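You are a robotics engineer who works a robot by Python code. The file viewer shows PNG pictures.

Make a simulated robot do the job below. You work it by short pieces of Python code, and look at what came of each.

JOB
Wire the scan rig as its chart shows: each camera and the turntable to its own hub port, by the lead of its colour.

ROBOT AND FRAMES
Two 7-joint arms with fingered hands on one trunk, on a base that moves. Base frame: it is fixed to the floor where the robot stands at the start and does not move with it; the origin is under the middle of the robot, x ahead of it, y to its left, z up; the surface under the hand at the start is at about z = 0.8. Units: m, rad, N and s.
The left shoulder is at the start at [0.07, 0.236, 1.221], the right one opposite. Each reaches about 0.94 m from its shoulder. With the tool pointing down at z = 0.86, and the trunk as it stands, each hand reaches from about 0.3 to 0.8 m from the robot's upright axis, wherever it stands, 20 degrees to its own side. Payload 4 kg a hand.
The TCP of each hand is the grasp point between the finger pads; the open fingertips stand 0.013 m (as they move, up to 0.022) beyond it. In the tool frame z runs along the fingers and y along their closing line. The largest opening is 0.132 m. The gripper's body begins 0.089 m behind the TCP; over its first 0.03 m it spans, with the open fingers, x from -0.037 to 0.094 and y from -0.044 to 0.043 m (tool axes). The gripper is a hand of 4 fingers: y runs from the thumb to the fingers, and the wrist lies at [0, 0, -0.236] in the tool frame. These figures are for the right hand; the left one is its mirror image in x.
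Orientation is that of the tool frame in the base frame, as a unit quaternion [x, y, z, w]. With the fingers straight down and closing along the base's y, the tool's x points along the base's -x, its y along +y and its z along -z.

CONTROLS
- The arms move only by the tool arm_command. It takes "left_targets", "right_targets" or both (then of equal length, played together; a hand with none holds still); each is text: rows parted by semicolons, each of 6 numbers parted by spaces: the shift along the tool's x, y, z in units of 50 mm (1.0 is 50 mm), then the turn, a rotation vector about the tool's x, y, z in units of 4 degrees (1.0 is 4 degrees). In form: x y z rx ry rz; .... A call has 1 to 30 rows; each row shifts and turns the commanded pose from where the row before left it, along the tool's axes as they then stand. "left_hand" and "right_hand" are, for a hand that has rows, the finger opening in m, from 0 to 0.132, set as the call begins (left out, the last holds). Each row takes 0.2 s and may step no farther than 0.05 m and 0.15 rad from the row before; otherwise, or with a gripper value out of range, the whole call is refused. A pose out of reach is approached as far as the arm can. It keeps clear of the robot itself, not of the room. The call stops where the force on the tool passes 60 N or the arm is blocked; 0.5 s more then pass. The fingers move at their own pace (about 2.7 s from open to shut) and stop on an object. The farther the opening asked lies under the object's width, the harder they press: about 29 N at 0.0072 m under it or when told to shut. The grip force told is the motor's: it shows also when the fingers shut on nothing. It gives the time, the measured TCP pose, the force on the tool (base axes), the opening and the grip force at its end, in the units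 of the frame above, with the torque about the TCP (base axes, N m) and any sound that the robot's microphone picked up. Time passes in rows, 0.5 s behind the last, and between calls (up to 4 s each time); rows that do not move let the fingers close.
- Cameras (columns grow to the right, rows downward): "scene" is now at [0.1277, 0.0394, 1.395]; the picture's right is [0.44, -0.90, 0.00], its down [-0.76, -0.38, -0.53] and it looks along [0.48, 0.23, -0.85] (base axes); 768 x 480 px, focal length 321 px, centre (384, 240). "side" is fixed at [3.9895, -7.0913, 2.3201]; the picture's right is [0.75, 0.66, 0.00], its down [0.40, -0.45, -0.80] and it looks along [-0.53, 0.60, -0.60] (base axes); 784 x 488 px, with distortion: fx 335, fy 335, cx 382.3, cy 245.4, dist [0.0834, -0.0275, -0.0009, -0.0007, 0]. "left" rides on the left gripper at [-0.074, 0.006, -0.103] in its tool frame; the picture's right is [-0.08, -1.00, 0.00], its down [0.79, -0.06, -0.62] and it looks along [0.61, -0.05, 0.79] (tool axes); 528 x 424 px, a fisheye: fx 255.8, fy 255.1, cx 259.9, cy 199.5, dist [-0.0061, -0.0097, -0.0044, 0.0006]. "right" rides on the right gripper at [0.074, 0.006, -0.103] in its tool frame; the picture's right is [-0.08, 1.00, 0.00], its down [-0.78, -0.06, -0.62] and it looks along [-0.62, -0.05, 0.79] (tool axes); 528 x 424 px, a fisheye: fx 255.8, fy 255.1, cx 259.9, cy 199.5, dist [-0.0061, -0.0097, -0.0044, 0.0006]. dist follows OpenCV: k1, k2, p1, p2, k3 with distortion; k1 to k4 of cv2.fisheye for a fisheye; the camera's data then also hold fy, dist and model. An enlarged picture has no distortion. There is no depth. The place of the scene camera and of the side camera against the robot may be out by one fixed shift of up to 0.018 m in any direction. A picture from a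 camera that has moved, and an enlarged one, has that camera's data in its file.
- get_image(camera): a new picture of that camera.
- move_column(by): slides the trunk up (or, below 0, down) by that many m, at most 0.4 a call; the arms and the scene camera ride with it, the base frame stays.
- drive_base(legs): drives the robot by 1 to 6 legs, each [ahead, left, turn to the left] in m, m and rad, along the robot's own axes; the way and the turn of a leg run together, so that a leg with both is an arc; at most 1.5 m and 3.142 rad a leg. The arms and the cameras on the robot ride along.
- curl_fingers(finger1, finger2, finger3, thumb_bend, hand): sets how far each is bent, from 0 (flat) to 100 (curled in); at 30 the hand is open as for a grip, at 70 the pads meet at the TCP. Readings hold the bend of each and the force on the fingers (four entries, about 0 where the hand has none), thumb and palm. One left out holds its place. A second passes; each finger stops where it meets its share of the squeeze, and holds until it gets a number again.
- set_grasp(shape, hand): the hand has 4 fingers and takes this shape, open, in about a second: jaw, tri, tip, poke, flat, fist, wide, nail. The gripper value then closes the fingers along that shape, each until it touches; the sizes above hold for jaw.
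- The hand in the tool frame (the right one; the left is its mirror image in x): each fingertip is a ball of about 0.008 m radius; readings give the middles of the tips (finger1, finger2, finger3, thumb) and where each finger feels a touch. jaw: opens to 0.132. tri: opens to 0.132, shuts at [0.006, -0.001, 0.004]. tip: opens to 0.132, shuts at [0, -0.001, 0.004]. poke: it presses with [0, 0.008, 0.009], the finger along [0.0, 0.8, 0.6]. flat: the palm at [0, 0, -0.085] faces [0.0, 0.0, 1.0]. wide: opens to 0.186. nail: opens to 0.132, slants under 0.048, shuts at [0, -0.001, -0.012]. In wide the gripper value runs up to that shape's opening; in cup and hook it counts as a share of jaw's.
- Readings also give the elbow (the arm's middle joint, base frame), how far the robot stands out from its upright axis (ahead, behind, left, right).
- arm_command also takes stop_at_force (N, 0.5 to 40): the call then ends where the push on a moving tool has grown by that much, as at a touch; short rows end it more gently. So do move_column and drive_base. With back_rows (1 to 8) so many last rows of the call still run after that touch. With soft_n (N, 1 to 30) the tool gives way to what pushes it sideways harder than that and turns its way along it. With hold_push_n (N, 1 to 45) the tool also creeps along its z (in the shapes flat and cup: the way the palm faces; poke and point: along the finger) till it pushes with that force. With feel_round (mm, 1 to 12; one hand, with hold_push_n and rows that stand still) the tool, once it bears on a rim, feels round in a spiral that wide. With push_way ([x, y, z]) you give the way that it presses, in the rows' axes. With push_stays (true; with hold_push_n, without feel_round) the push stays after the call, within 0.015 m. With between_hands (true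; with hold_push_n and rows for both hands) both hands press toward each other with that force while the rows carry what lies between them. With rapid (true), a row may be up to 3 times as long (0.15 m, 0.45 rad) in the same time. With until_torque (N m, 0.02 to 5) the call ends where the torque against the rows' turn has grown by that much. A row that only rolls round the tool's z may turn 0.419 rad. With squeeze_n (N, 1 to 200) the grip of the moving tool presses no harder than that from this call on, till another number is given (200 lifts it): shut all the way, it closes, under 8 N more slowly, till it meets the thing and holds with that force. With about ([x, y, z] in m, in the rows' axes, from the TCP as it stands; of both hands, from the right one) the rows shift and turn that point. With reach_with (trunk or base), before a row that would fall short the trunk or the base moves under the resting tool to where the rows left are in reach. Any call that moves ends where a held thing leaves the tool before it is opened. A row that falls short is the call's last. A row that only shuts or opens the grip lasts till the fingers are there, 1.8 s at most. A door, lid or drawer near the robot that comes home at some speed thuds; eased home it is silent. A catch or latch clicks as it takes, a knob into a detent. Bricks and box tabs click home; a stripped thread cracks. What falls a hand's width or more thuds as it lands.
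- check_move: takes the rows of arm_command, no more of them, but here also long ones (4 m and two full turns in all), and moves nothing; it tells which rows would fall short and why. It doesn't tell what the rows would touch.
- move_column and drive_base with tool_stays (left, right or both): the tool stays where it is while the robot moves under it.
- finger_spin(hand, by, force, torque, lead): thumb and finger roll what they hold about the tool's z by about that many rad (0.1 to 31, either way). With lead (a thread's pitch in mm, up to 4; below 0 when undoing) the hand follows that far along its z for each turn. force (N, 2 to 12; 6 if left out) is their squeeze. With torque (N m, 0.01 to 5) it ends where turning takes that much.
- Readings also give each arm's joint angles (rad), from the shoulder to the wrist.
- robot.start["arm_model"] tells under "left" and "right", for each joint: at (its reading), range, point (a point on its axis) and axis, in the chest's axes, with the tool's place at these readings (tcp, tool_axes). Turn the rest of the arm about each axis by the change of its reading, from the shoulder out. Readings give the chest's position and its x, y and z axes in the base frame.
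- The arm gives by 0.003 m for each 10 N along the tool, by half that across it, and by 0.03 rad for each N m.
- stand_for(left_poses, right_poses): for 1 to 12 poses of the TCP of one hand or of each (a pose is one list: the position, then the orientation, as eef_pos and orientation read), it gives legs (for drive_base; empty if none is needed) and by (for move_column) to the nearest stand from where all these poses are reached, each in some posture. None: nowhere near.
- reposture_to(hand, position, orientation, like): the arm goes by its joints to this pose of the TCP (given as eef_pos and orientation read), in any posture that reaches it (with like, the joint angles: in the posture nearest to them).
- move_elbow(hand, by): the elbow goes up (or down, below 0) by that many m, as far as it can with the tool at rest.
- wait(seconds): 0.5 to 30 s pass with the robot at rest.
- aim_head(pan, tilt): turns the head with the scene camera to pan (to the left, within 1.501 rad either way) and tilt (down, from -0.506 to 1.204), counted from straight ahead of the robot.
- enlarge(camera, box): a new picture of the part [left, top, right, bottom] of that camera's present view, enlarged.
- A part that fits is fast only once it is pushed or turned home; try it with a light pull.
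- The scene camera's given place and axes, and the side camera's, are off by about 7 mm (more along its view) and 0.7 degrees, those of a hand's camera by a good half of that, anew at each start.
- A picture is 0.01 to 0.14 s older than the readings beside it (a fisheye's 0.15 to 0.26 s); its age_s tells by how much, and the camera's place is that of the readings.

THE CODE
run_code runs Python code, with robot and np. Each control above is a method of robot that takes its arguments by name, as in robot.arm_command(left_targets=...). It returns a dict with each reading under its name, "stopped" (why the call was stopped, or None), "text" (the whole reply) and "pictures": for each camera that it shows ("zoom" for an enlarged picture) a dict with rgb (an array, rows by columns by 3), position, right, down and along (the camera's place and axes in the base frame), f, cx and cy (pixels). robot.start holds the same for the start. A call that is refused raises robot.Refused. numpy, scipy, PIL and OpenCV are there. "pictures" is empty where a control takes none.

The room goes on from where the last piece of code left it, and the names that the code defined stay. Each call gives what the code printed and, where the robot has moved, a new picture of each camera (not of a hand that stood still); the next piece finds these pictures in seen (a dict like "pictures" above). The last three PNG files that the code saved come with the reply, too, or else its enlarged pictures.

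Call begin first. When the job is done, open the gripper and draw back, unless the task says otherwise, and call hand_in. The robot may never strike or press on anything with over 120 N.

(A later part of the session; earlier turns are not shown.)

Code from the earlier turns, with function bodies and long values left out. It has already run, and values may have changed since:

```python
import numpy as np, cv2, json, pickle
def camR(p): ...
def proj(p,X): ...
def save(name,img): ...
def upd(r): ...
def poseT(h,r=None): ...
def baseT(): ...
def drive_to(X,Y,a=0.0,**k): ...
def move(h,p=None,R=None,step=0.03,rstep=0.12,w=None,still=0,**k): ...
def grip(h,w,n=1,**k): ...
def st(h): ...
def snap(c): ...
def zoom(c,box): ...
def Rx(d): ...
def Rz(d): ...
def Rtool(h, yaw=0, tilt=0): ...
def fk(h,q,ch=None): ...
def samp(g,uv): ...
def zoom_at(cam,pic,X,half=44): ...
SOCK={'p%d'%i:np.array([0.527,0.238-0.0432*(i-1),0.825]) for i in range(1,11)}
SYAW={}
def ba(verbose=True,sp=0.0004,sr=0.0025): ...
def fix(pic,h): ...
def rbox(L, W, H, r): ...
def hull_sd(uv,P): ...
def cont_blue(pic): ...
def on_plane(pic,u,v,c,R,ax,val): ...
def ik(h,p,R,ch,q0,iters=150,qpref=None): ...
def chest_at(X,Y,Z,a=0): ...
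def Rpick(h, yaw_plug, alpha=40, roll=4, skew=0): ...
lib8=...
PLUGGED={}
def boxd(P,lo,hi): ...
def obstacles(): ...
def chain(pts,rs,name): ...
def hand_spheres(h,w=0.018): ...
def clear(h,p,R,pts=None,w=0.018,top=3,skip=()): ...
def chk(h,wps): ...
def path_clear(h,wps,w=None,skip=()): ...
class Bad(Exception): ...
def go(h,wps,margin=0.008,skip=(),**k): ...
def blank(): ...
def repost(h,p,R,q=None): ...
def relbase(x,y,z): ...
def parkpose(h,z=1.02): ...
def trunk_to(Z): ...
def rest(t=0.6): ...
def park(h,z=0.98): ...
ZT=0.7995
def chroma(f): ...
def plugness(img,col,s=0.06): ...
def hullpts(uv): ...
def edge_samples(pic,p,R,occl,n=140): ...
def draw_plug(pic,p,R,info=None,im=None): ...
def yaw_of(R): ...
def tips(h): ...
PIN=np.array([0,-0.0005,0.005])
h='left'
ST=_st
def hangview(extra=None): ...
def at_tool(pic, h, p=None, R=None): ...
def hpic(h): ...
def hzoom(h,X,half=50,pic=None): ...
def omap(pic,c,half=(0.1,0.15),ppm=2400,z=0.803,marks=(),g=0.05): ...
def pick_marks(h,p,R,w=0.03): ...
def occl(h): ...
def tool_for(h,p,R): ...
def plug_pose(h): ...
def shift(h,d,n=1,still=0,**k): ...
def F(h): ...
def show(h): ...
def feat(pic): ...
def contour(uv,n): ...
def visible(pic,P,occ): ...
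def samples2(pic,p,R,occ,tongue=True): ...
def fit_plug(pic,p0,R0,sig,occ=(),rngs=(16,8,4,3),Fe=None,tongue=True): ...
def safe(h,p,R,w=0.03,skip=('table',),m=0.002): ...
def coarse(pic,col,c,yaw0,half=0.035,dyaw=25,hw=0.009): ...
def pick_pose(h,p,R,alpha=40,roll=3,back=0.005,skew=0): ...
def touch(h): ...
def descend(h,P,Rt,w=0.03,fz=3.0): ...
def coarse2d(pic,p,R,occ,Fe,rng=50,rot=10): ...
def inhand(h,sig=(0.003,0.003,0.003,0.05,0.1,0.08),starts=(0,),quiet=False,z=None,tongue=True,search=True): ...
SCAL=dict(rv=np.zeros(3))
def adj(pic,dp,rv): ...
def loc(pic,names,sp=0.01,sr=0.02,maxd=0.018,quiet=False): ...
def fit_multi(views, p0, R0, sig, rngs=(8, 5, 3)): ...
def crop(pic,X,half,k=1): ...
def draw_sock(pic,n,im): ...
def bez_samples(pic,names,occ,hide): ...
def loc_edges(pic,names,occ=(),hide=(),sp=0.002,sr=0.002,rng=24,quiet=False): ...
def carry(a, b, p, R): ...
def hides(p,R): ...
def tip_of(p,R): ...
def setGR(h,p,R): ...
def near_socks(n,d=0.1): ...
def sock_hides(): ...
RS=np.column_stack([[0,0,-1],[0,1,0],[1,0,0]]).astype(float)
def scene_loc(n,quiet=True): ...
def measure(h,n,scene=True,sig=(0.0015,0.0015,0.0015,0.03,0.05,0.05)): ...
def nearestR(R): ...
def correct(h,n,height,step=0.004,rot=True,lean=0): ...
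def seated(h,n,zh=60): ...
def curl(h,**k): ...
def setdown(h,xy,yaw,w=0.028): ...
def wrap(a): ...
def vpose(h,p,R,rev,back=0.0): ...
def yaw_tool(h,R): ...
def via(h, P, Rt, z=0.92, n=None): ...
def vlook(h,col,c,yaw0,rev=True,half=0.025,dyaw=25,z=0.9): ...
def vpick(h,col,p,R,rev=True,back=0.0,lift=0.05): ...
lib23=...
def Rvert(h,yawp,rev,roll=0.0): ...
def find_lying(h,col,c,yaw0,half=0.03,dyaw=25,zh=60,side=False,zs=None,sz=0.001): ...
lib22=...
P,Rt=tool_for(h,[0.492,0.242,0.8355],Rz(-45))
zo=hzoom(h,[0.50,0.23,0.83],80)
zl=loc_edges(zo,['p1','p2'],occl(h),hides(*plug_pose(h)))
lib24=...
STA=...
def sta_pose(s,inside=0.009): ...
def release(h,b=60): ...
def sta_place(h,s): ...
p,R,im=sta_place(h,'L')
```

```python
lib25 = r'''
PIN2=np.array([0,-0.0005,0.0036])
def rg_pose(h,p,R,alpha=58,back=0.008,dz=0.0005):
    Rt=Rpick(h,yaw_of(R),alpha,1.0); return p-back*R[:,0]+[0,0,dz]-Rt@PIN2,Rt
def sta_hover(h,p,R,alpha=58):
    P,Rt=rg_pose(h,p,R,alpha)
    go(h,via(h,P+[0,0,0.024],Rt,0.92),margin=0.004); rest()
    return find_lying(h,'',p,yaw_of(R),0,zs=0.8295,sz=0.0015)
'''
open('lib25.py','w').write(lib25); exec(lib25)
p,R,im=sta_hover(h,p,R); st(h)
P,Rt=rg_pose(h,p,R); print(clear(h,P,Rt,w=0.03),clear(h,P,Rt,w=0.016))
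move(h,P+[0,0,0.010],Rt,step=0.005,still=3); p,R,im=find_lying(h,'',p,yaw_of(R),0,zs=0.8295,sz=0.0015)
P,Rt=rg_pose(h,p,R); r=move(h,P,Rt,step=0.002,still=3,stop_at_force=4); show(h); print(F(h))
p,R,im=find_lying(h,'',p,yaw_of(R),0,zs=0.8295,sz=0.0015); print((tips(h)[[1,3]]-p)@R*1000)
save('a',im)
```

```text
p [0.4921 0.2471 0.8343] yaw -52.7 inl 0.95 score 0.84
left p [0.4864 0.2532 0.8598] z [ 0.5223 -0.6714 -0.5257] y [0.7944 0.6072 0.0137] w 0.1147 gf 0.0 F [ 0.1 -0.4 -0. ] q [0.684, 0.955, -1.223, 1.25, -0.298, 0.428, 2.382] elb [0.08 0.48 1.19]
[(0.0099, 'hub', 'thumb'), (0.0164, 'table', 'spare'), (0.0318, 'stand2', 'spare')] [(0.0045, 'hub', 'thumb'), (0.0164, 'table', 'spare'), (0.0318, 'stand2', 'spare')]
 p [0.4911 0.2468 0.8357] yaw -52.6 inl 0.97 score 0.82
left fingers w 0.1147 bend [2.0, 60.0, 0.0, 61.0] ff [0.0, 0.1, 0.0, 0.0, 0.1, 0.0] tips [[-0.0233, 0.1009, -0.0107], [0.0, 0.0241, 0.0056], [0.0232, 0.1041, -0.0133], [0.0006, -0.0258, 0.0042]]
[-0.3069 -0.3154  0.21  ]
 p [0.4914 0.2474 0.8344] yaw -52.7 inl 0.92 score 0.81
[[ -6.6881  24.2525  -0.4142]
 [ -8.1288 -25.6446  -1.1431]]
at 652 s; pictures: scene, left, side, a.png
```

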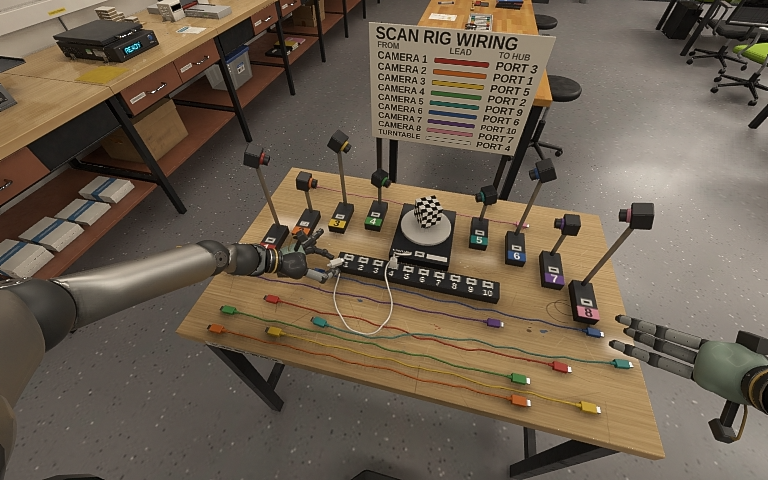

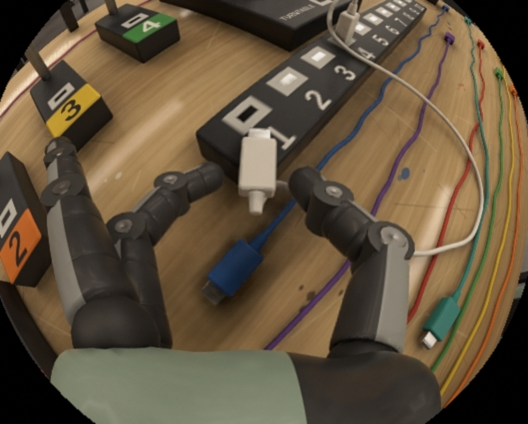

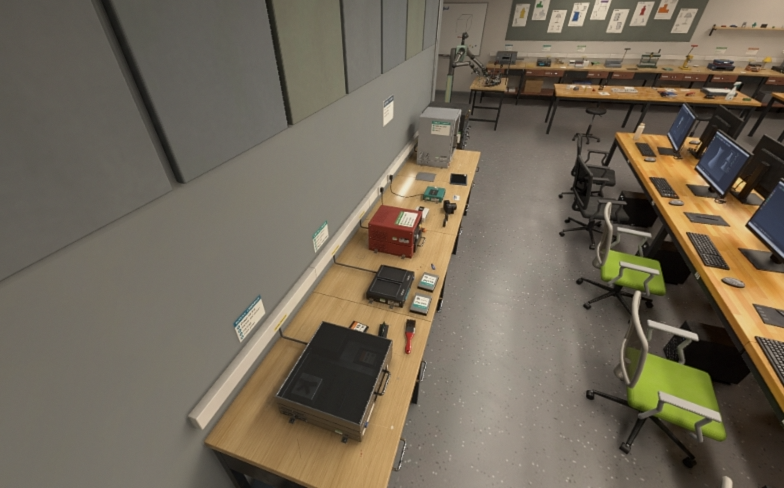

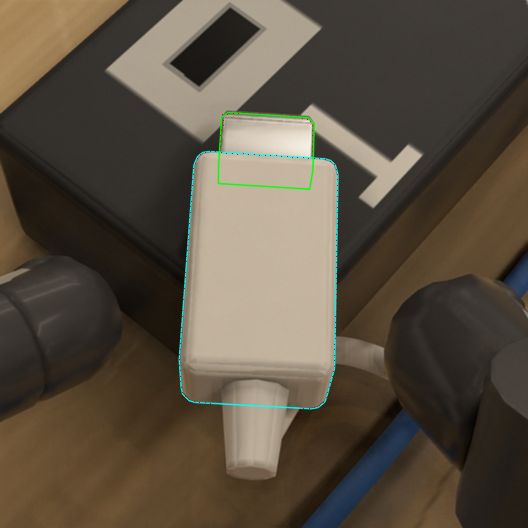

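```python
lib26 = r'''
def sta_close(h,p,R):
    grip(h,0.0,8,squeeze_n=5); grip(h,0.0,4,squeeze_n=24); setGR(h,p,R); inhand(h,sig=(0.002,0.002,0.001,0.04,0.03,0.08))
    shift(h,[0,0,0.01],4,1); curl(h,finger1=0,finger3=0); shift(h,[0,0,0.04],4,2)
    for i in range(2):
        if max(ST['r'][h+'_bend'][0],ST['r'][h+'_bend'][2])>4: curl(h,finger1=0,finger3=0)
    im=inhand(h,sig=(0.002,0.002,0.001,0.04,0.05,0.08)); r=ST['r']; print('ff',r[h+'_finger forces'],'bend',r[h+'_bend'],touch(h)); return im
'''
open('lib26.py','w').write(lib26); exec(lib26)
im=sta_close(h,p,R); save('a',im)
for Rg in [RS,RS@Rx(180)]:
    print(Rg[:,2])
P,Rt=tool_for(h,SOCK['tt']+[0,0,0.015],RS@Rx(180)); print(Rt[:,2],Rt[:,1],clear(h,P,Rt,w=0.016,top=4))
```

```text
inhand: pinch in plug [-6.3 -1.7 -0.6] gamma 32.2 change [-0.8  1.   0.1] [-0.  -0.8 -3.1] inl 0.95 score 0.79
inhand: pinch in plug [-6.2 -1.6 -1. ] gamma 30.5 change [-0.1 -0.   0.2] [-0.3  1.7  0.1] inl 0.95 score 0.83
ff [0.0, 22.1, 0.0, 0.1, 22.0, 0.1] bend [1.0, 66.0, 1.0, 66.0] ['left_touch: [-, [-0.0002, 0.0099, 0.0045], -, [0.0002, -0.0079, 0.0026]]']
[1. 0. 0.]
[-1. -0.  0.]
[ 0.507  -0.0593 -0.8599] [-0.024  -0.9982  0.0548] [(0.0107, 'ttbase', 'thumb'), (0.0206, 'hub', 'spare'), (0.0232, 'boot_p4', 'thumb'), (0.0304, 'plug_p4', 'thumb')]
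at 659 s; pictures: scene, left, side, a.png
```

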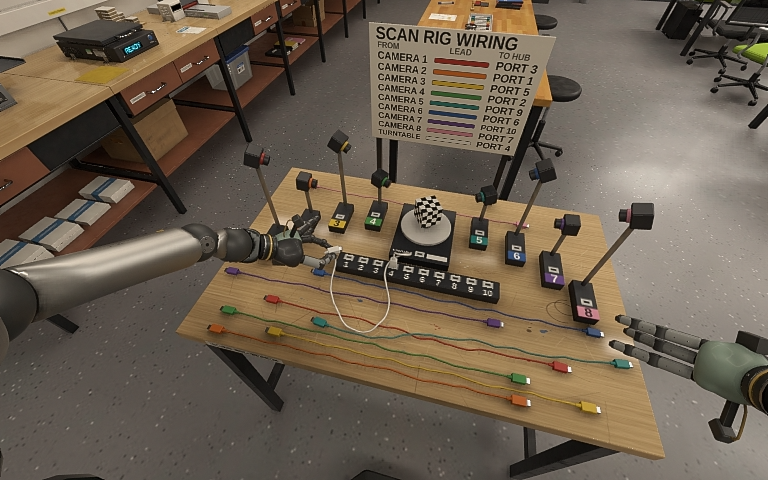

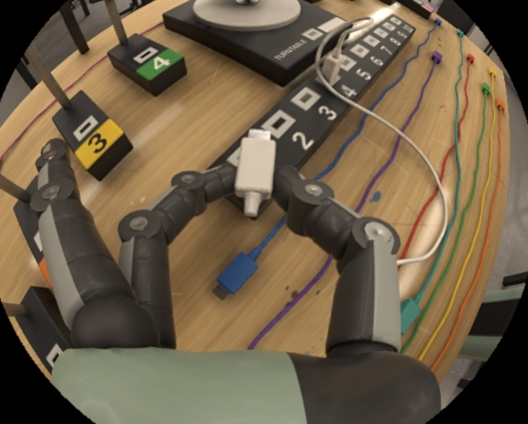

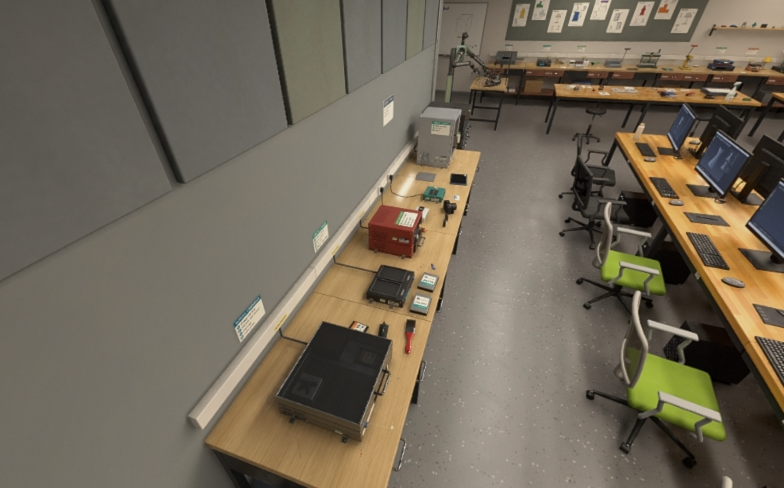

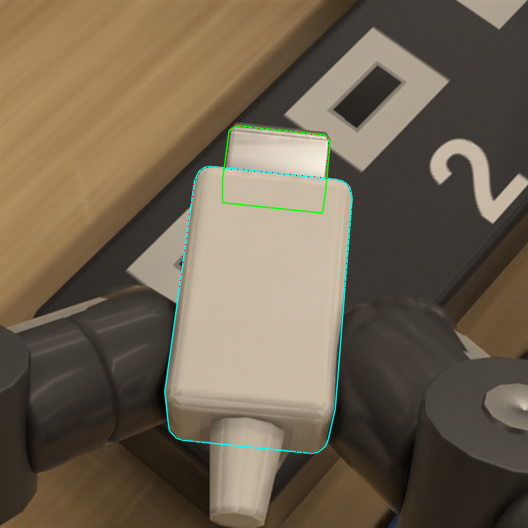

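```python
lib27 = r'''
RI=RS@Rx(180)
def ins_pose(h,n,height): return tool_for(h,SOCK[n]+[0,0,0.0238+height],Rz(SYAW.get(n,0))@RI)
def ins_hover(h,n,z=0.94,height=0.012):
    P,Rt=ins_pose(h,n,height); Pf,_=ins_pose(h,n,-0.009); print('clear at seat',clear(h,Pf,Rt,w=0.016,top=3))
    W=via(h,np.r_[P[0]-0.03,P[1],z],Rt,z)+[(P+[0,0,0.025],Rt),(P,Rt)]
    go(h,W,w=None,margin=0.003); rest()
'''
open('lib27.py','w').write(lib27); exec(lib27)
lib8=lib8.replace("w=ST['r'][h+'_width'] if w is None else w","w=(ST['r'][h+'_fingertips'][1][1]-ST['r'][h+'_fingertips'][3][1]-0.0165) if w is None else w"); open('lib8.py','w').write(lib8); _p=PLUGGED; exec(lib8); PLUGGED=_p
go(h,[([0.45,0.20,0.94],Rtool(h,60,0))])
drive_to(-0.12,-0.2,0,tool_stays='left')
ins_hover(h,'tt'); st(h)
save('a',measure(h,'tt',scene=False,sig=(0.001,0.001,0.001,0.03,0.05,0.05)))
```

```text
clear at seat [(0.0105, 'ttbase', 'thumb'), (0.0203, 'hub', 'spare'), (0.0232, 'boot_p4', 'thumb')]
left p [0.5802 0.0366 0.8764] z [ 0.5075 -0.061  -0.8595] y [-0.0282 -0.9981  0.0542] w 0.1056 gf 22.5 F [-0.   0.1 -0.5] q [1.391, 0.628, -1.993, 1.351, -0.567, -0.335, 0.644] elb [0.24 0.22 1.3 ]
loc: cam shift [-1.2  1.  -0.8] [-0.03  0.01  0.01] inl 0.75 n 48
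tip err [ 0.1  3.3 11.4] turn err [ 0.1  2.3 -0.2] refit [ 0.4 -0.1 -0.5] [0.97]
at 672 s; pictures: scene, right, left, side, a.png
```

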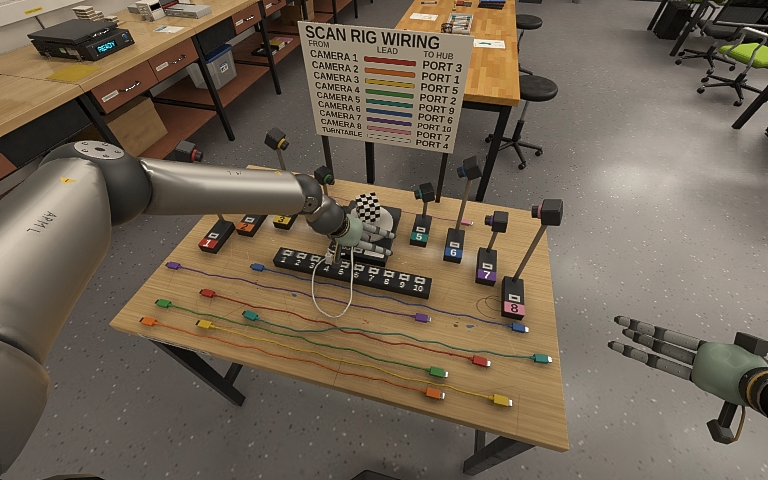

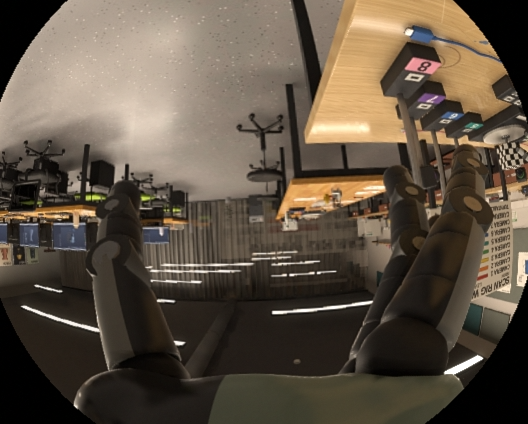

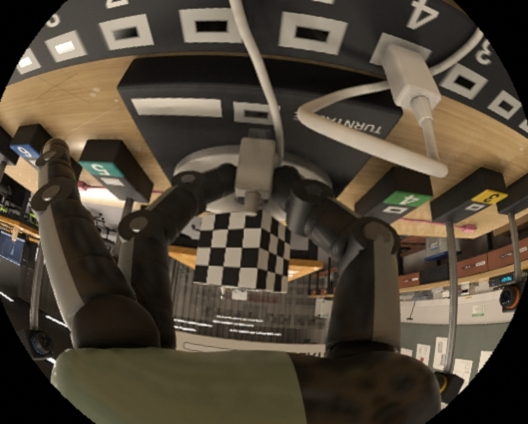

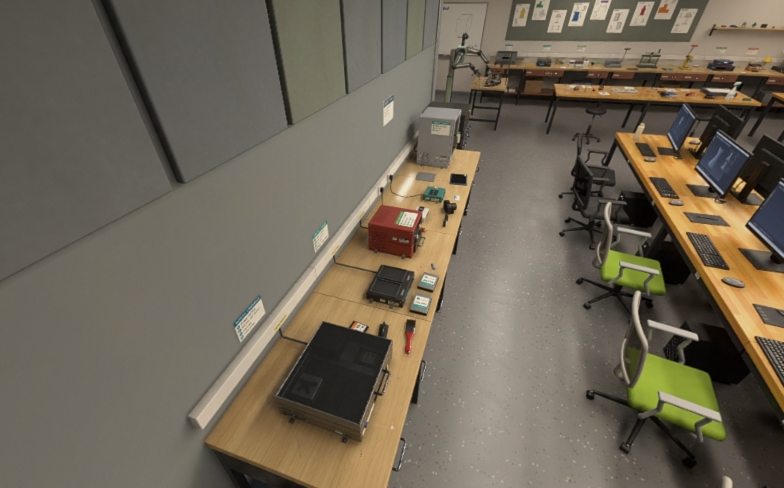

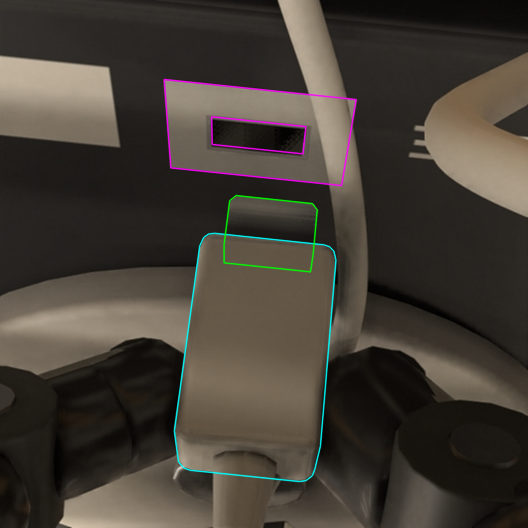

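```python
lib28 = r'''
SIGM=(0.001,0.001,0.001,0.03,0.05,0.05)
def heard(): return [l for l in ST['r']['text'].split('\n') if l.startswith('heard')]
def align(h,n):
    im=measure(h,n,False,SIGM)
    for it in range(3):
        correct(h,n,0.003 if it==0 else 0.0025,rot=(it==0)); im=measure(h,n,False,SIGM); e=tip_of(*ST['M'])-SOCK[n]
        if abs(e[0])<0.0009 and abs(e[1])<0.0006: break
    if ST['inl']<0.4: save('a',im); raise Bad('socket poorly seen')
    return im
def push_in(h,n):
    e=tip_of(*ST['M'])-SOCK[n]; shift(h,[-e[0],-e[1],-max(e[2]-0.001,0)],2,1); log=[]
    for i in range(12):
        shift(h,[0,0,-0.001],1,2); f=F(h); log.append(round(float(f[2]),1))
        if f[2]>4: break
    rest(0.5); im=measure(h,n,False,(0.001,0.001,0.001,0.03,0.08,0.05)); e=tip_of(*ST['M'])-SOCK[n]
    if e[2]>-0.0012 or abs(e[0])>0.002 or abs(e[1])>0.0016:
        shift(h,[0,0,0.008],4,2); print(log); save('a',im); raise Bad('not in the slot')
    snapped=False
    for i in range(24):
        lat=F(h)[:2]; c=np.clip(lat*0.00012,-0.0004,0.0004)*(np.abs(lat)>1.5)
        shift(h,[c[0],c[1],-0.001],1,2); f=F(h); log.append(round(float(f[2]),1))
        if heard(): snapped=True; log.append('snap')
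        if f[2]>(14.5 if snapped else 18) or np.linalg.norm(f[:2])>9: break
    print(log,'F',f.round(1)); rest(0.5); im=measure(h,n,False,(0.001,0.001,0.001,0.03,0.08,0.05)); e=tip_of(*ST['M'])-SOCK[n]
    if not snapped or e[2]>-0.0075: save('a',im); raise Bad('not home')
    for i in range(10):
        f=F(h)
        if f[2]<1.5: break
        shift(h,[0,0,np.clip(f[2]*0.0003,0.0007,0.003)],2,2)
    print('relaxed',F(h).round(1)); return im
def let_go(h,n,col,b=62):
    release(h,b); show(h); print('F',F(h).round(1)); PLUGGED[n]=col
    pt,Rt=poseT(h); shift(h,-Rt[:,2]*0.012+[-0.008,0,0],4,1,stop_at_force=6); shift(h,[-0.012,0,0.008],3,3,stop_at_force=6)
    del PLUGGED[n]; im=seated(h,n); PLUGGED[n]=col
    shift(h,[-0.02,0,0.05],4); return im
'''
open('lib28.py','w').write(lib28); exec(lib28)
im0=align(h,'tt'); im1=push_in(h,'tt'); im2=let_go(h,'tt','white')
save('a',cv2.resize(np.hstack([im0,im1,im2]),None,fx=0.7,fy=0.7,interpolation=cv2.INTER_AREA))
```

```text
loc: cam shift [-1.   0.9 -0.9] [-0.03  0.01  0.01] inl 0.75 n 48
tip err [ 0.3  3.3 11.3] turn err [ 0.1  2.4 -0.3] refit [ 0.1  0.  -0. ] [0.96]
loc: cam shift [-1.3  1.   0.5] [-0.02  0.    0.01] inl 0.83 n 41
tip err [-0.8 -0.3  3.5] turn err [-0.   0.4  0.1] refit [-0. -0.  0.] [0.96]
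loc: cam shift [-1.2  1.  -0.4] [0.01 0.   0.01] inl 0.76 n 38
tip err [ 1.6 -0.4 -2. ] turn err [ 0.3 -4.5  0.5] refit [-1.4 -0.   0.7] [0.9]
  > heard: snap
[0.2, 0.9, 1.2, 1.8, 3.3, 3.3, 5.0, 5.3, 5.8, 7.0, 8.1, 8.7, 10.2, 10.4, 11.8, 9.6, 'snap', 9.2, 11.0, 13.2, 14.0, 15.3] F [-2.7  2.3 15.3]
loc: cam shift [-0.6  0.3 -0.4] [0.01 0.   0.  ] inl 0.55 n 31
tip err [ 1.7 -0.3 -9. ] turn err [ 0.2 -1.8  0.4] refit [ 0.1 -0.3  0.8] [0.86]
relaxed [ 0.2 -0.2  0.2]
left fingers w 0.1138 bend [0.0, 62.0, 0.0, 63.0] ff [0.1, 0.1, 0.0, 0.1, 0.0, 0.0] tips [[-0.0228, 0.1027, -0.0122], [0.0007, 0.0211, 0.0054], [0.0232, 0.1047, -0.0126], [-0.0002, -0.0226, 0.0041]]
F [-0.2 -0.5 -0.1]
seated tt gap mm 0.06 inl 0.89 0.59
at 701 s; pictures: scene, left, side, a.png
```

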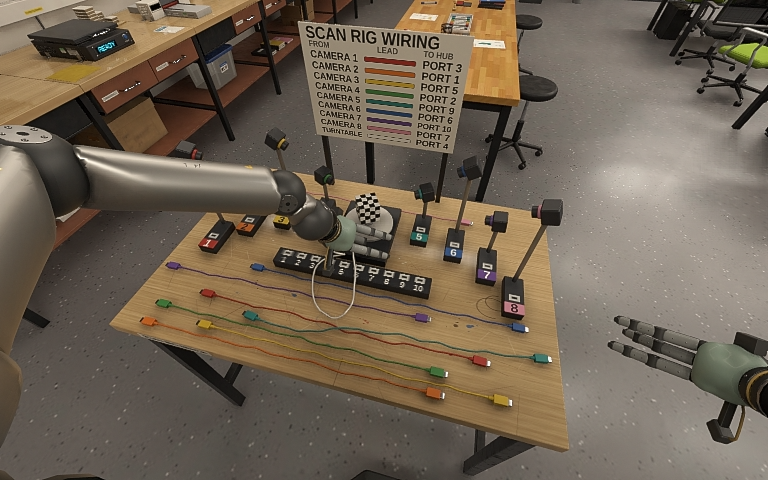

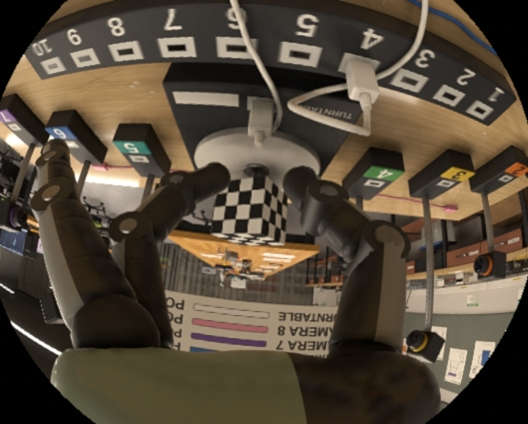

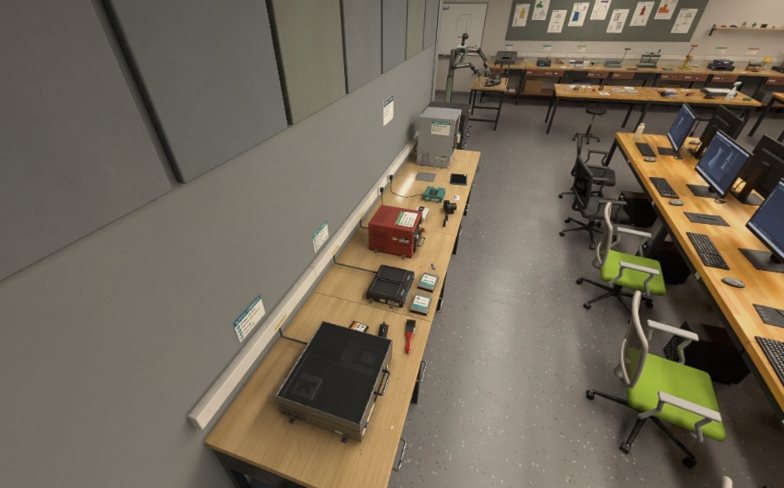

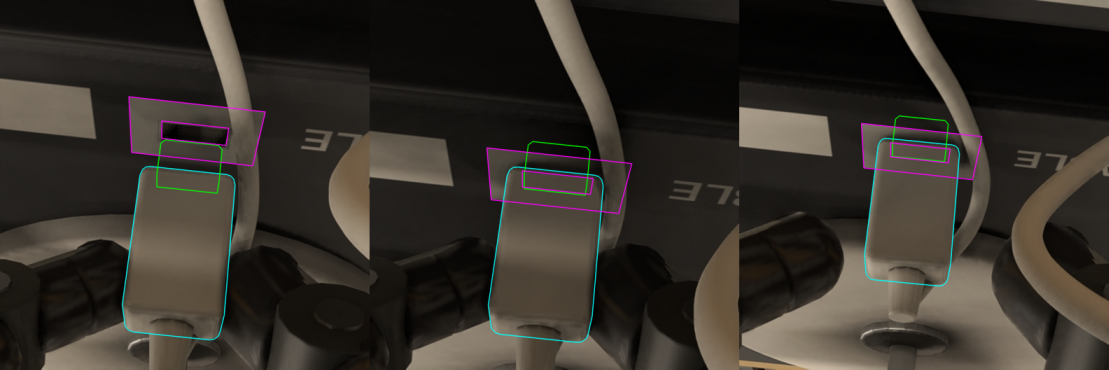

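```python
lib29 = r'''
def side(h): return 1 if h=='left' else -1
def neutral(h,z=0.94):
    return relbase(0.52,0.22*side(h),z),Rtool(h,0,15)
def to_neutral(h):
    P,Rt=neutral(h); go(h,via(h,P,Rt,0.94))
def scene_map(show_=True):
    sc=snap('scene'); sc=adj(sc,SCAL['d'],np.zeros(3))
    z=zoom_at('scene',sc,[0.55,0.03,0.83],(128,80)); z0=z
    z=loc_edges(adj(z,SCAL['d'],np.zeros(3)),[n for n in SOCK if n not in PLUGGED],(),sock_hides(),sp=0.01,sr=0.006,rng=21,quiet=True)
    D=camR(z)@camR(z0).T; dp=z['position']-z0['position']; print('scene loc inl %.2f'%ST['inl'])
    def cor(pic):
        q=dict(pic); q['position']=pic['position']+dp; q['right'],q['down'],q['along']=(D@camR(pic)).T; return q
    out=[]; pics=[]
    for Y in [0.31,-0.25]:
        u=proj(sc,[[x,y,0.8] for x in(0.21,0.78) for y in(Y-0.28,Y+0.28)]); lo=np.clip(u.min(0),0,[767,479]); hi=np.clip(u.max(0),1,[768,480])
        pic=cor(zoom('scene',[*lo,*hi])); pics.append(pic); out.append(omap(pic,[0.495,Y],(0.285,0.28),900,0.808,g=0.1))
    ST['pics']=pics; im=np.hstack(out)
    if show_: save('map',im)
    return im
def scene_find(col,c,yaw0,half=0.03,dyaw=20):
    s,x,y,yaw=coarse(ST['pics'][0 if c[1]>0.03 else 1],col,c,yaw0,half,dyaw); return np.array([x,y]).round(4),float(yaw),round(float(s),2)
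'''
open('lib29.py','w').write(lib29); exec(lib29)
to_neutral(h); park(h); drive_to(-0.18,0.03,0); upd(robot.aim_head(pan=0,tilt=0.9)); rest(); st('left'); st('right')
scene_map()
LY={}
for col,L,Rr in [('blue',(0.469,0.292),(0.46,-0.425)),('purple',(0.41,0.53),(0.428,-0.18)),('red',(0.357,0.38),(0.352,-0.335)),('teal',(0.325,0.23),(0.392,-0.47)),('green',(0.29,0.48),(0.303,-0.245)),('yellow',(0.27,0.335),(0.279,-0.382)),('orange',(0.25,0.48),(0.256,-0.243))]:
    LY[col]={'L':scene_find(col,L,90),'R':scene_find(col,Rr,-90)}; print(col,LY[col])
```

```text
left p [0.3194 0.4499 0.9795] z [ 0.7084  0.001  -0.7058] y [ 0.003  -1.      0.0016] w 0.1139 gf 0.0 F [-0.1 -0.1 -0.2] q [-0.44, 0.855, 0.344, 2.142, -0.789, -0.667, -0.281] elb [-0.18  0.53  1.15]
right p [ 0.3191 -0.389   1.0041] z [ 0.7093  0.0055 -0.7049] y [-0.0066  1.      0.0012] w 0.1322 gf 0.0 F [ 0.  -0.1  0.4] q [-0.464, 0.937, 0.379, 2.189, -0.829, -0.651, -0.161] elb [-0.17 -0.49  1.17]
scene loc inl 0.99
blue {'L': (array([0.469 , 0.2915]), 87.5, 0.58), 'R': (array([ 0.457, -0.405]), -90.0, 0.41)}
purple {'L': (array([0.4155, 0.5135]), 72.5, 0.42), 'R': (array([ 0.428 , -0.1775]), -87.5, 0.55)}
red {'L': (array([0.3595, 0.3765]), 87.5, 0.42), 'R': (array([ 0.3515, -0.3205]), -90.0, 0.28)}
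teal {'L': (array([0.33 , 0.236]), 80.0, 0.52), 'R': (array([ 0.3945, -0.4435]), -110.0, 0.0)}
green {'L': (array([0.3075, 0.4705]), 87.5, 0.54), 'R': (array([ 0.306 , -0.2325]), -87.5, 0.43)}
yellow {'L': (array([0.2815, 0.333 ]), 87.5, 0.58), 'R': (array([ 0.2795, -0.37  ]), -87.5, 0.46)}
orange {'L': (array([0.254 , 0.4715]), 87.5, 0.67), 'R': (array([ 0.2595, -0.23  ]), -87.5, 0.53)}
at 711 s; pictures: scene, right, left, side, map.png
```

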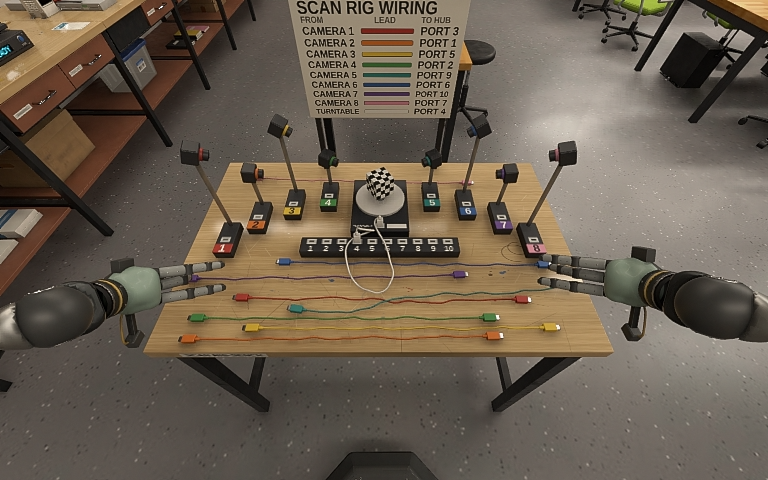

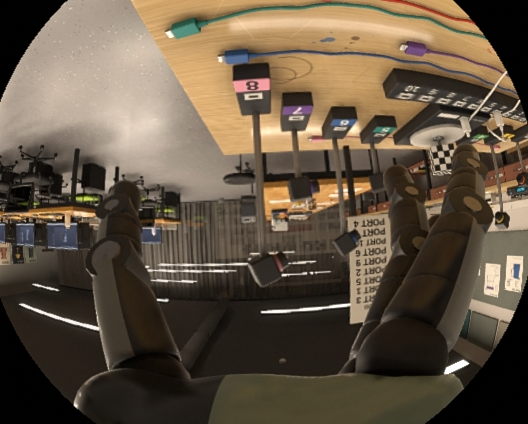

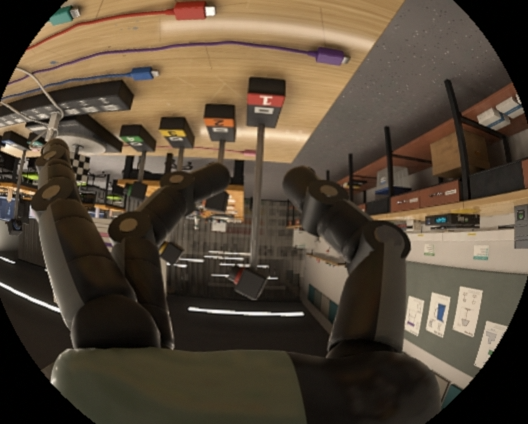

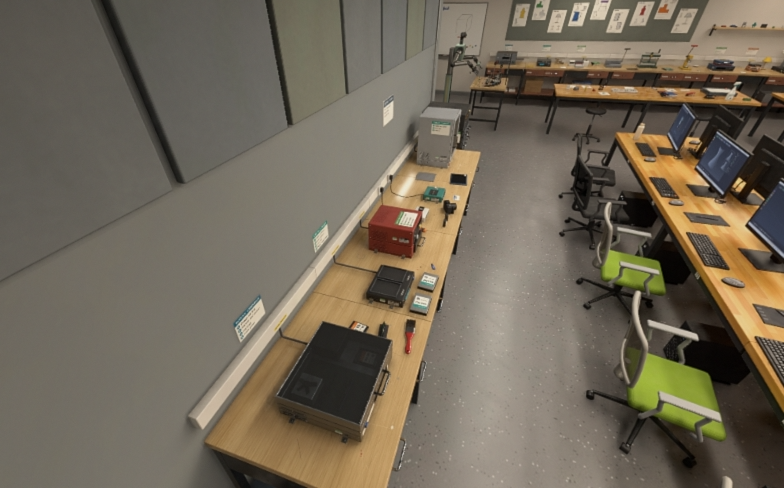

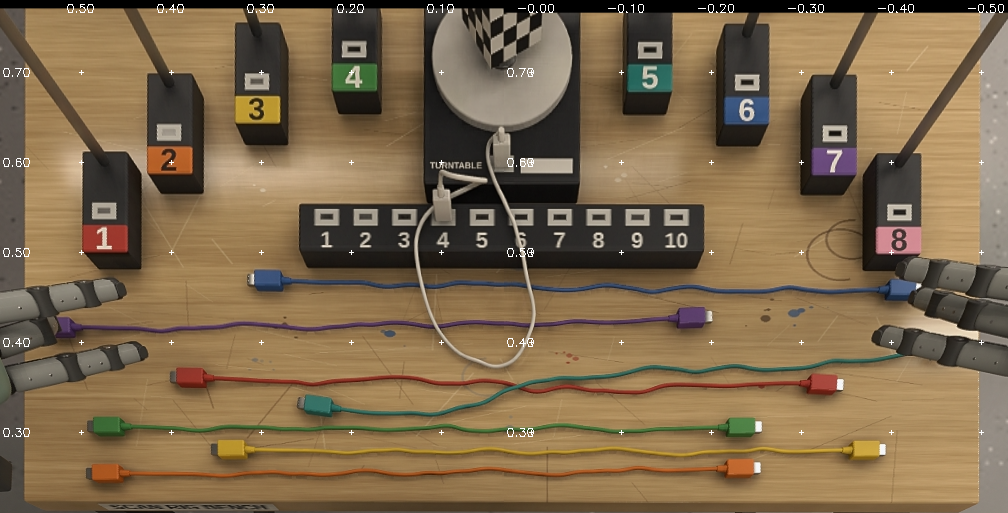

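```python
lib30 = r'''
def opening(h): T=ST['r'][h+'_fingertips']; return T[1][1]-T[3][1]-0.0165
def sdrive(X,Y,stays=None,margin=0.015):
    b=baseT(); d=np.array([X-b[0],Y-b[1],0])
    if np.linalg.norm(d)<0.025 and abs(b[2])<0.03: return
    for h in ['left','right']:
        if h==stays: continue
        p,R=poseT(h); pts=fk(h,ST['r'][h+'_joint angles'])[2]
        for t in np.linspace(0,1,int(np.linalg.norm(d)/0.03)+2):
            c=clear(h,p+d*t,R,pts+d*t,opening(h),1)[0]
            if c[0]<margin: raise Bad('drive clearance %s %s'%(h,c))
    r=drive_to(X,Y,0,**({'tool_stays':stays} if stays else {}))
    if r['stopped']: raise Bad('drive stopped')
def base_for(h,c,dx=0.58,dy=0.2): return float(np.clip(c[0]-dx,-0.32,-0.04)),float(c[1]-dy*side(h))
def ready(h):
    q=ST['r'][h+'_joint angles']; P,Rt=neutral(h)
    if np.linalg.norm(poseT(h)[0]-P)>0.02: go(h,via(h,P,Rt,0.94))
def pick(h,col,c,yaw0,rev=True,half=0.025,dyaw=25,back=0.0):
    ready(h); sdrive(*base_for(h,c))
    p,R,im=vlook(h,col,c,yaw0,rev,half,dyaw)
    if ST['score']<0.55: save('a',im); raise Bad('plug not found')
    im=vpick(h,col,p,R,rev,back); ff=ST['r'][h+'_finger forces']
    if min(ff[1],ff[4])<5 or ST['score']<0.5: save('a',im); raise Bad('not held')
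    return im
def to_station(h,s=None):
    s=s or ('L' if h=='left' else 'R'); p,R=sta_pose(s); P,Rt=tool_for(h,p,R)
    go(h,via(h,np.r_[np.clip(poseT(h)[0][0],0.36,0.42),poseT(h)[0][1],0.93],Rt,0.93))
    b=baseT(); sdrive(min(b[0]+0.06,-0.15),p[1]-0.265*side(h)); go(h,via(h,P+[-0.03,0,0.085],Rt,0.92)); sdrive(-0.15,p[1]-0.265*side(h),stays=h)
    p,R,im=sta_place(h,s); e=p-sta_pose(s)[0]
    if ST['score']<0.55 or np.linalg.norm(e)>0.005 or abs(wrap(yaw_of(R)-STA[s][1]))>16: save('a',im); raise Bad('not well on the corner')
    return p,R,im
def regrip(h,p,R):
    p,R,im=sta_hover(h,p,R)
    if ST['score']<0.5: save('a',im); raise Bad('lost on the corner')
    P,Rt=rg_pose(h,p,R); safe(h,P,Rt,0.03,m=0.002); safe(h,P,Rt,0.016,m=-0.001)
    move(h,P+[0,0,0.010],Rt,step=0.005,still=3); p,R,im=find_lying(h,'',p,yaw_of(R),0,zs=0.8295,sz=0.0015)
    P,Rt=rg_pose(h,p,R); r=move(h,P,Rt,step=0.002,still=3,stop_at_force=4); rest(0.5)
    p,R,im=find_lying(h,'',p,yaw_of(R),0,zs=0.8295,sz=0.0015); T=(tips(h)[[1,3]]-p)@R*1000; print('tips in plug',T.round(1).tolist())
    if ST['score']<0.5 or np.abs(T[:,2]).max()>3.2 or np.abs(T[:,0]+7.5).max()>3.5: save('a',im); raise Bad('fingers not well placed')
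    im=sta_close(h,p,R); ff=ST['r'][h+'_finger forces']
    if min(ff[1],ff[4])<12 or ST['score']<0.5: save('a',im); raise Bad('not held')
    return im
def to_socket(h,n):
    p=poseT(h)[0]; go(h,[(np.r_[0.45,p[1]-0.04*side(h),0.94],Rtool(h,60*side(h),0)),(np.r_[0.44,p[1]-0.05*side(h),0.95],Rtool(h,0,25))])
    X,Y=base_for(h,SOCK[n],0.69,0.235); sdrive(min(X,-0.13),Y); sdrive(X,Y,stays=h); ins_hover(h,n,0.95)
def sheet(*ims,k=0.62): save('a',cv2.resize(np.hstack(ims),None,fx=k,fy=k,interpolation=cv2.INTER_AREA))
'''
open('lib30.py','w').write(lib30); exec(lib30)
h='left'
im0=pick(h,'yellow',[0.2795,-0.37],-88)
p,R,im1=to_station(h)
im2=regrip(h,p,R); sheet(im0,im1,im2)
```

```text
yellow p [ 0.2794 -0.3738  0.8053] yaw -89.9 inl 1.00 score 0.94
yellow p [ 0.2796 -0.3738  0.8048] yaw -89.9 inl 0.95 score 0.89
touch at [0.0268 0.0103 0.0212 0.0115] ff [0.0, 0.6, 0.0, 0.0, 4.0, 0.1] F [0.7 0.3 4.1] ['left_touch: [-, [0.0017, 0.0209, 0.0146], -, [0.0019, -0.026, 0.0142]]']
inhand: pinch in plug [ 0.2 -0.1  4. ] gamma 90.1 change [-0.3 -0.1  0.4] [1.7 0.2 0.3] inl 0.96 score 0.89
inhand: pinch in plug [-0.7 -0.   5.4] gamma 91.6 change [ 1.   0.  -1.4] [ 0.1 -1.5  0. ] inl 1.00 score 0.97
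ff [0.1, 9.8, 0.0, 0.0, 9.9, 0.0] bend [2.0, 67.0, 3.0, 65.0]
  > cut short: leg 1
Traceback (most recent call last):
  File "code85", line 52, in <module>
    p,R,im1=to_station(h)
            ~~~~~~~~~~^^^
Bad: row 1 (row 1: joint 3 at its end (1 is at the shoulder); short by 0.036 m and 0.0 rad; another posture of the arm reaches the last pose; with reach_with the robot looks for a place from which the rows are in reach)
at 745 s; pictures: scene, right, left, side, 906_zoom.png, 915_zoom.png, 919_zoom.png
```

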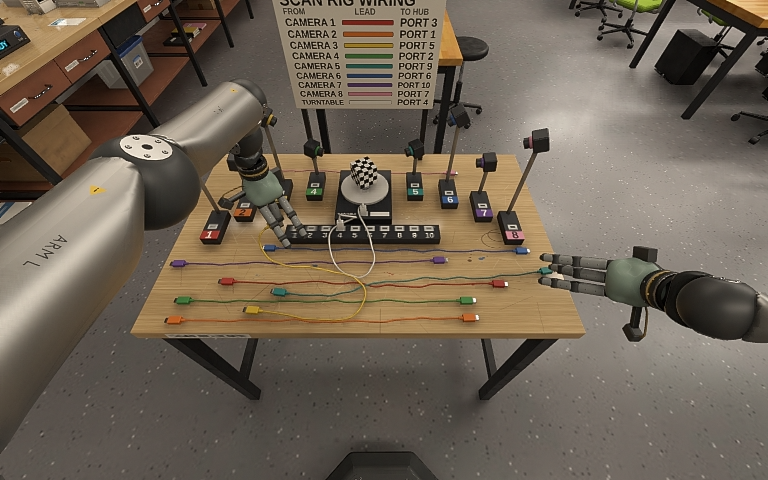

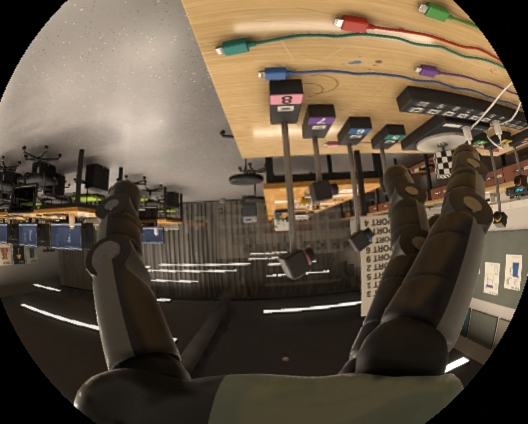

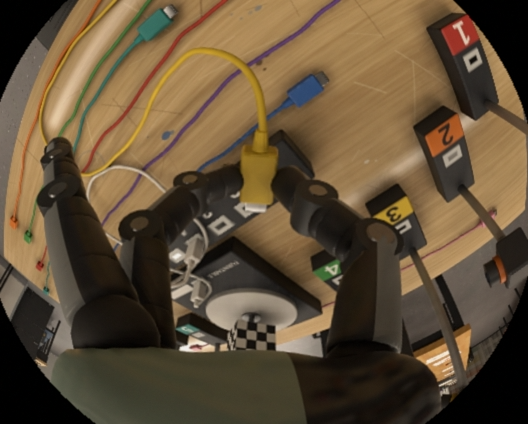

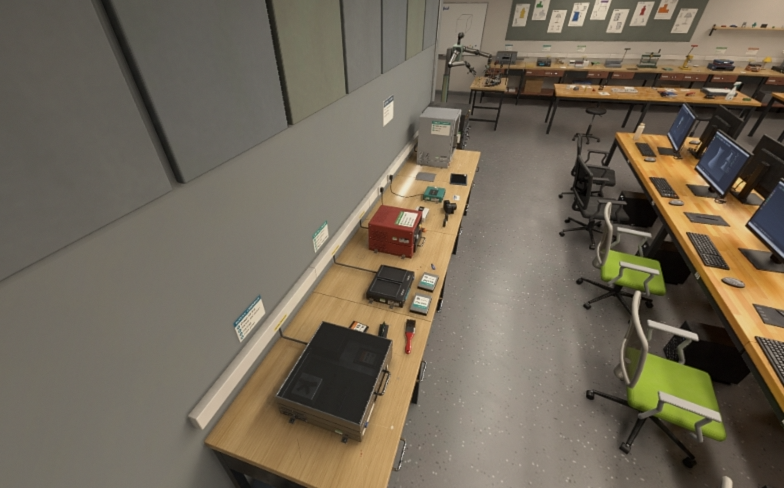

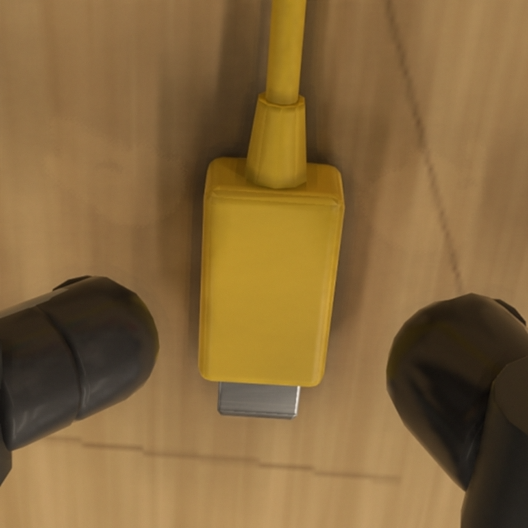

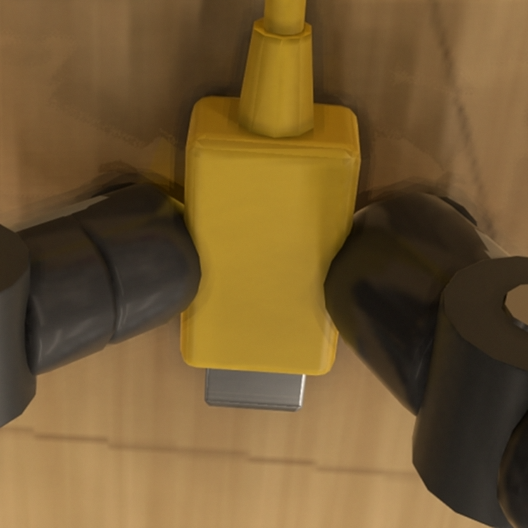

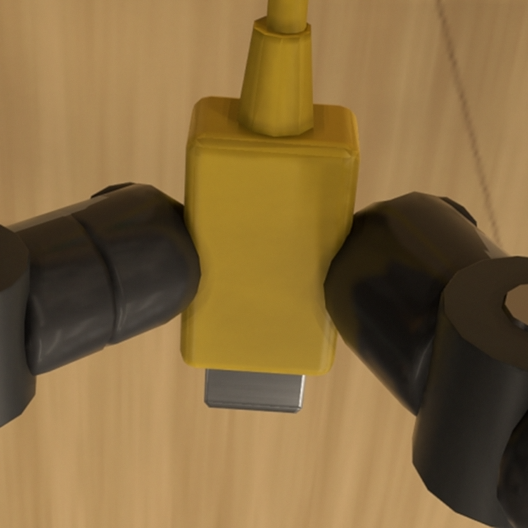

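```python
st(h); print(baseT())
lib31 = r'''
def sdrive(X,Y,stays=None,margin=0.015):
    b=baseT(); d=np.array([X-b[0],Y-b[1],0])
    if np.linalg.norm(d)<0.025 and abs(b[2])<0.03: return
    for h in ['left','right']:
        if h==stays: continue
        p,R=poseT(h); pts=fk(h,ST['r'][h+'_joint angles'])[2]
        for t in np.linspace(0,1,int(np.linalg.norm(d)/0.03)+2):
            c=clear(h,p+d*t,R,pts+d*t,opening(h),1)[0]
            if c[0]<margin: raise Bad('drive clearance %s %s'%(h,c))
    r=drive_to(X,Y,0,**({'tool_stays':stays} if stays else {}))
    if r['stopped'] or np.hypot(*(baseT()[:2]-[X,Y]))>0.04: raise Bad('drive stopped')
def to_station(h,s=None,by=0.265):
    s=s or ('L' if h=='left' else 'R'); p,R=sta_pose(s); P,Rt=tool_for(h,p,R)
    go(h,via(h,relbase(0.56,0.24*side(h),0.93),Rt,0.93))
    sdrive(-0.15,p[1]-by*side(h)); go(h,via(h,P+[0,0,0.05],Rt,0.92))
    p,R,im=sta_place(h,s); e=p-sta_pose(s)[0]
    if ST['score']<0.55 or np.linalg.norm(e)>0.005 or abs(wrap(yaw_of(R)-STA[s][1]))>16: save('a',im); raise Bad('not well on the corner')
    return p,R,im
def to_socket(h,n):
    p=poseT(h)[0]; go(h,[(np.r_[0.45,p[1]-0.02*side(h),0.94],Rtool(h,60*side(h),0)),(relbase(0.56,0.24*side(h),0.96),Rtool(h,0,25))])
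    X,Y=base_for(h,SOCK[n],0.69,0.235); sdrive(X,Y); ins_hover(h,n,0.95)
'''
open('lib31.py','w').write(lib31); exec(lib31)
p,R,im1=to_station(h); st(h)
im2=regrip(h,p,R); sheet(im1,im2)
```

```text
left p [0.4604 0.2477 0.93  ] z [-0.0327  0.0053 -0.9995] y [-0.7129 -0.701   0.0196] w 0.1063 gf 9.9 F [-0.4  0.2 -0.6] q [1.436, 0.113, -2.028, 0.284, -1.325, 0.41, -0.55] elb [0.18 0.23 1.3 ]
[-0.231  -0.0202  0.0083]
inhand: pinch in plug [0.1 0.  4.5] gamma 91.6 change [-0.8 -0.   0.9] [0.6 0.  0.1] inl 0.97 score 0.85
loc: cam shift [0.6 1.  0.1] [-0.01  0.03 -0.07] inl 1.00 n 107
down [0.492  0.246  0.8349] [0.2 0.1 1.2] 4
 p [0.493  0.2441 0.8357] yaw -47.2 inl 0.59 score 0.21
Traceback (most recent call last):
  File "code86", line 27, in <module>
    p,R,im1=to_station(h); st(h)
            ~~~~~~~~~~^^^
Bad: not well on the corner
at 761 s; pictures: scene, right, left, side, a.png
```

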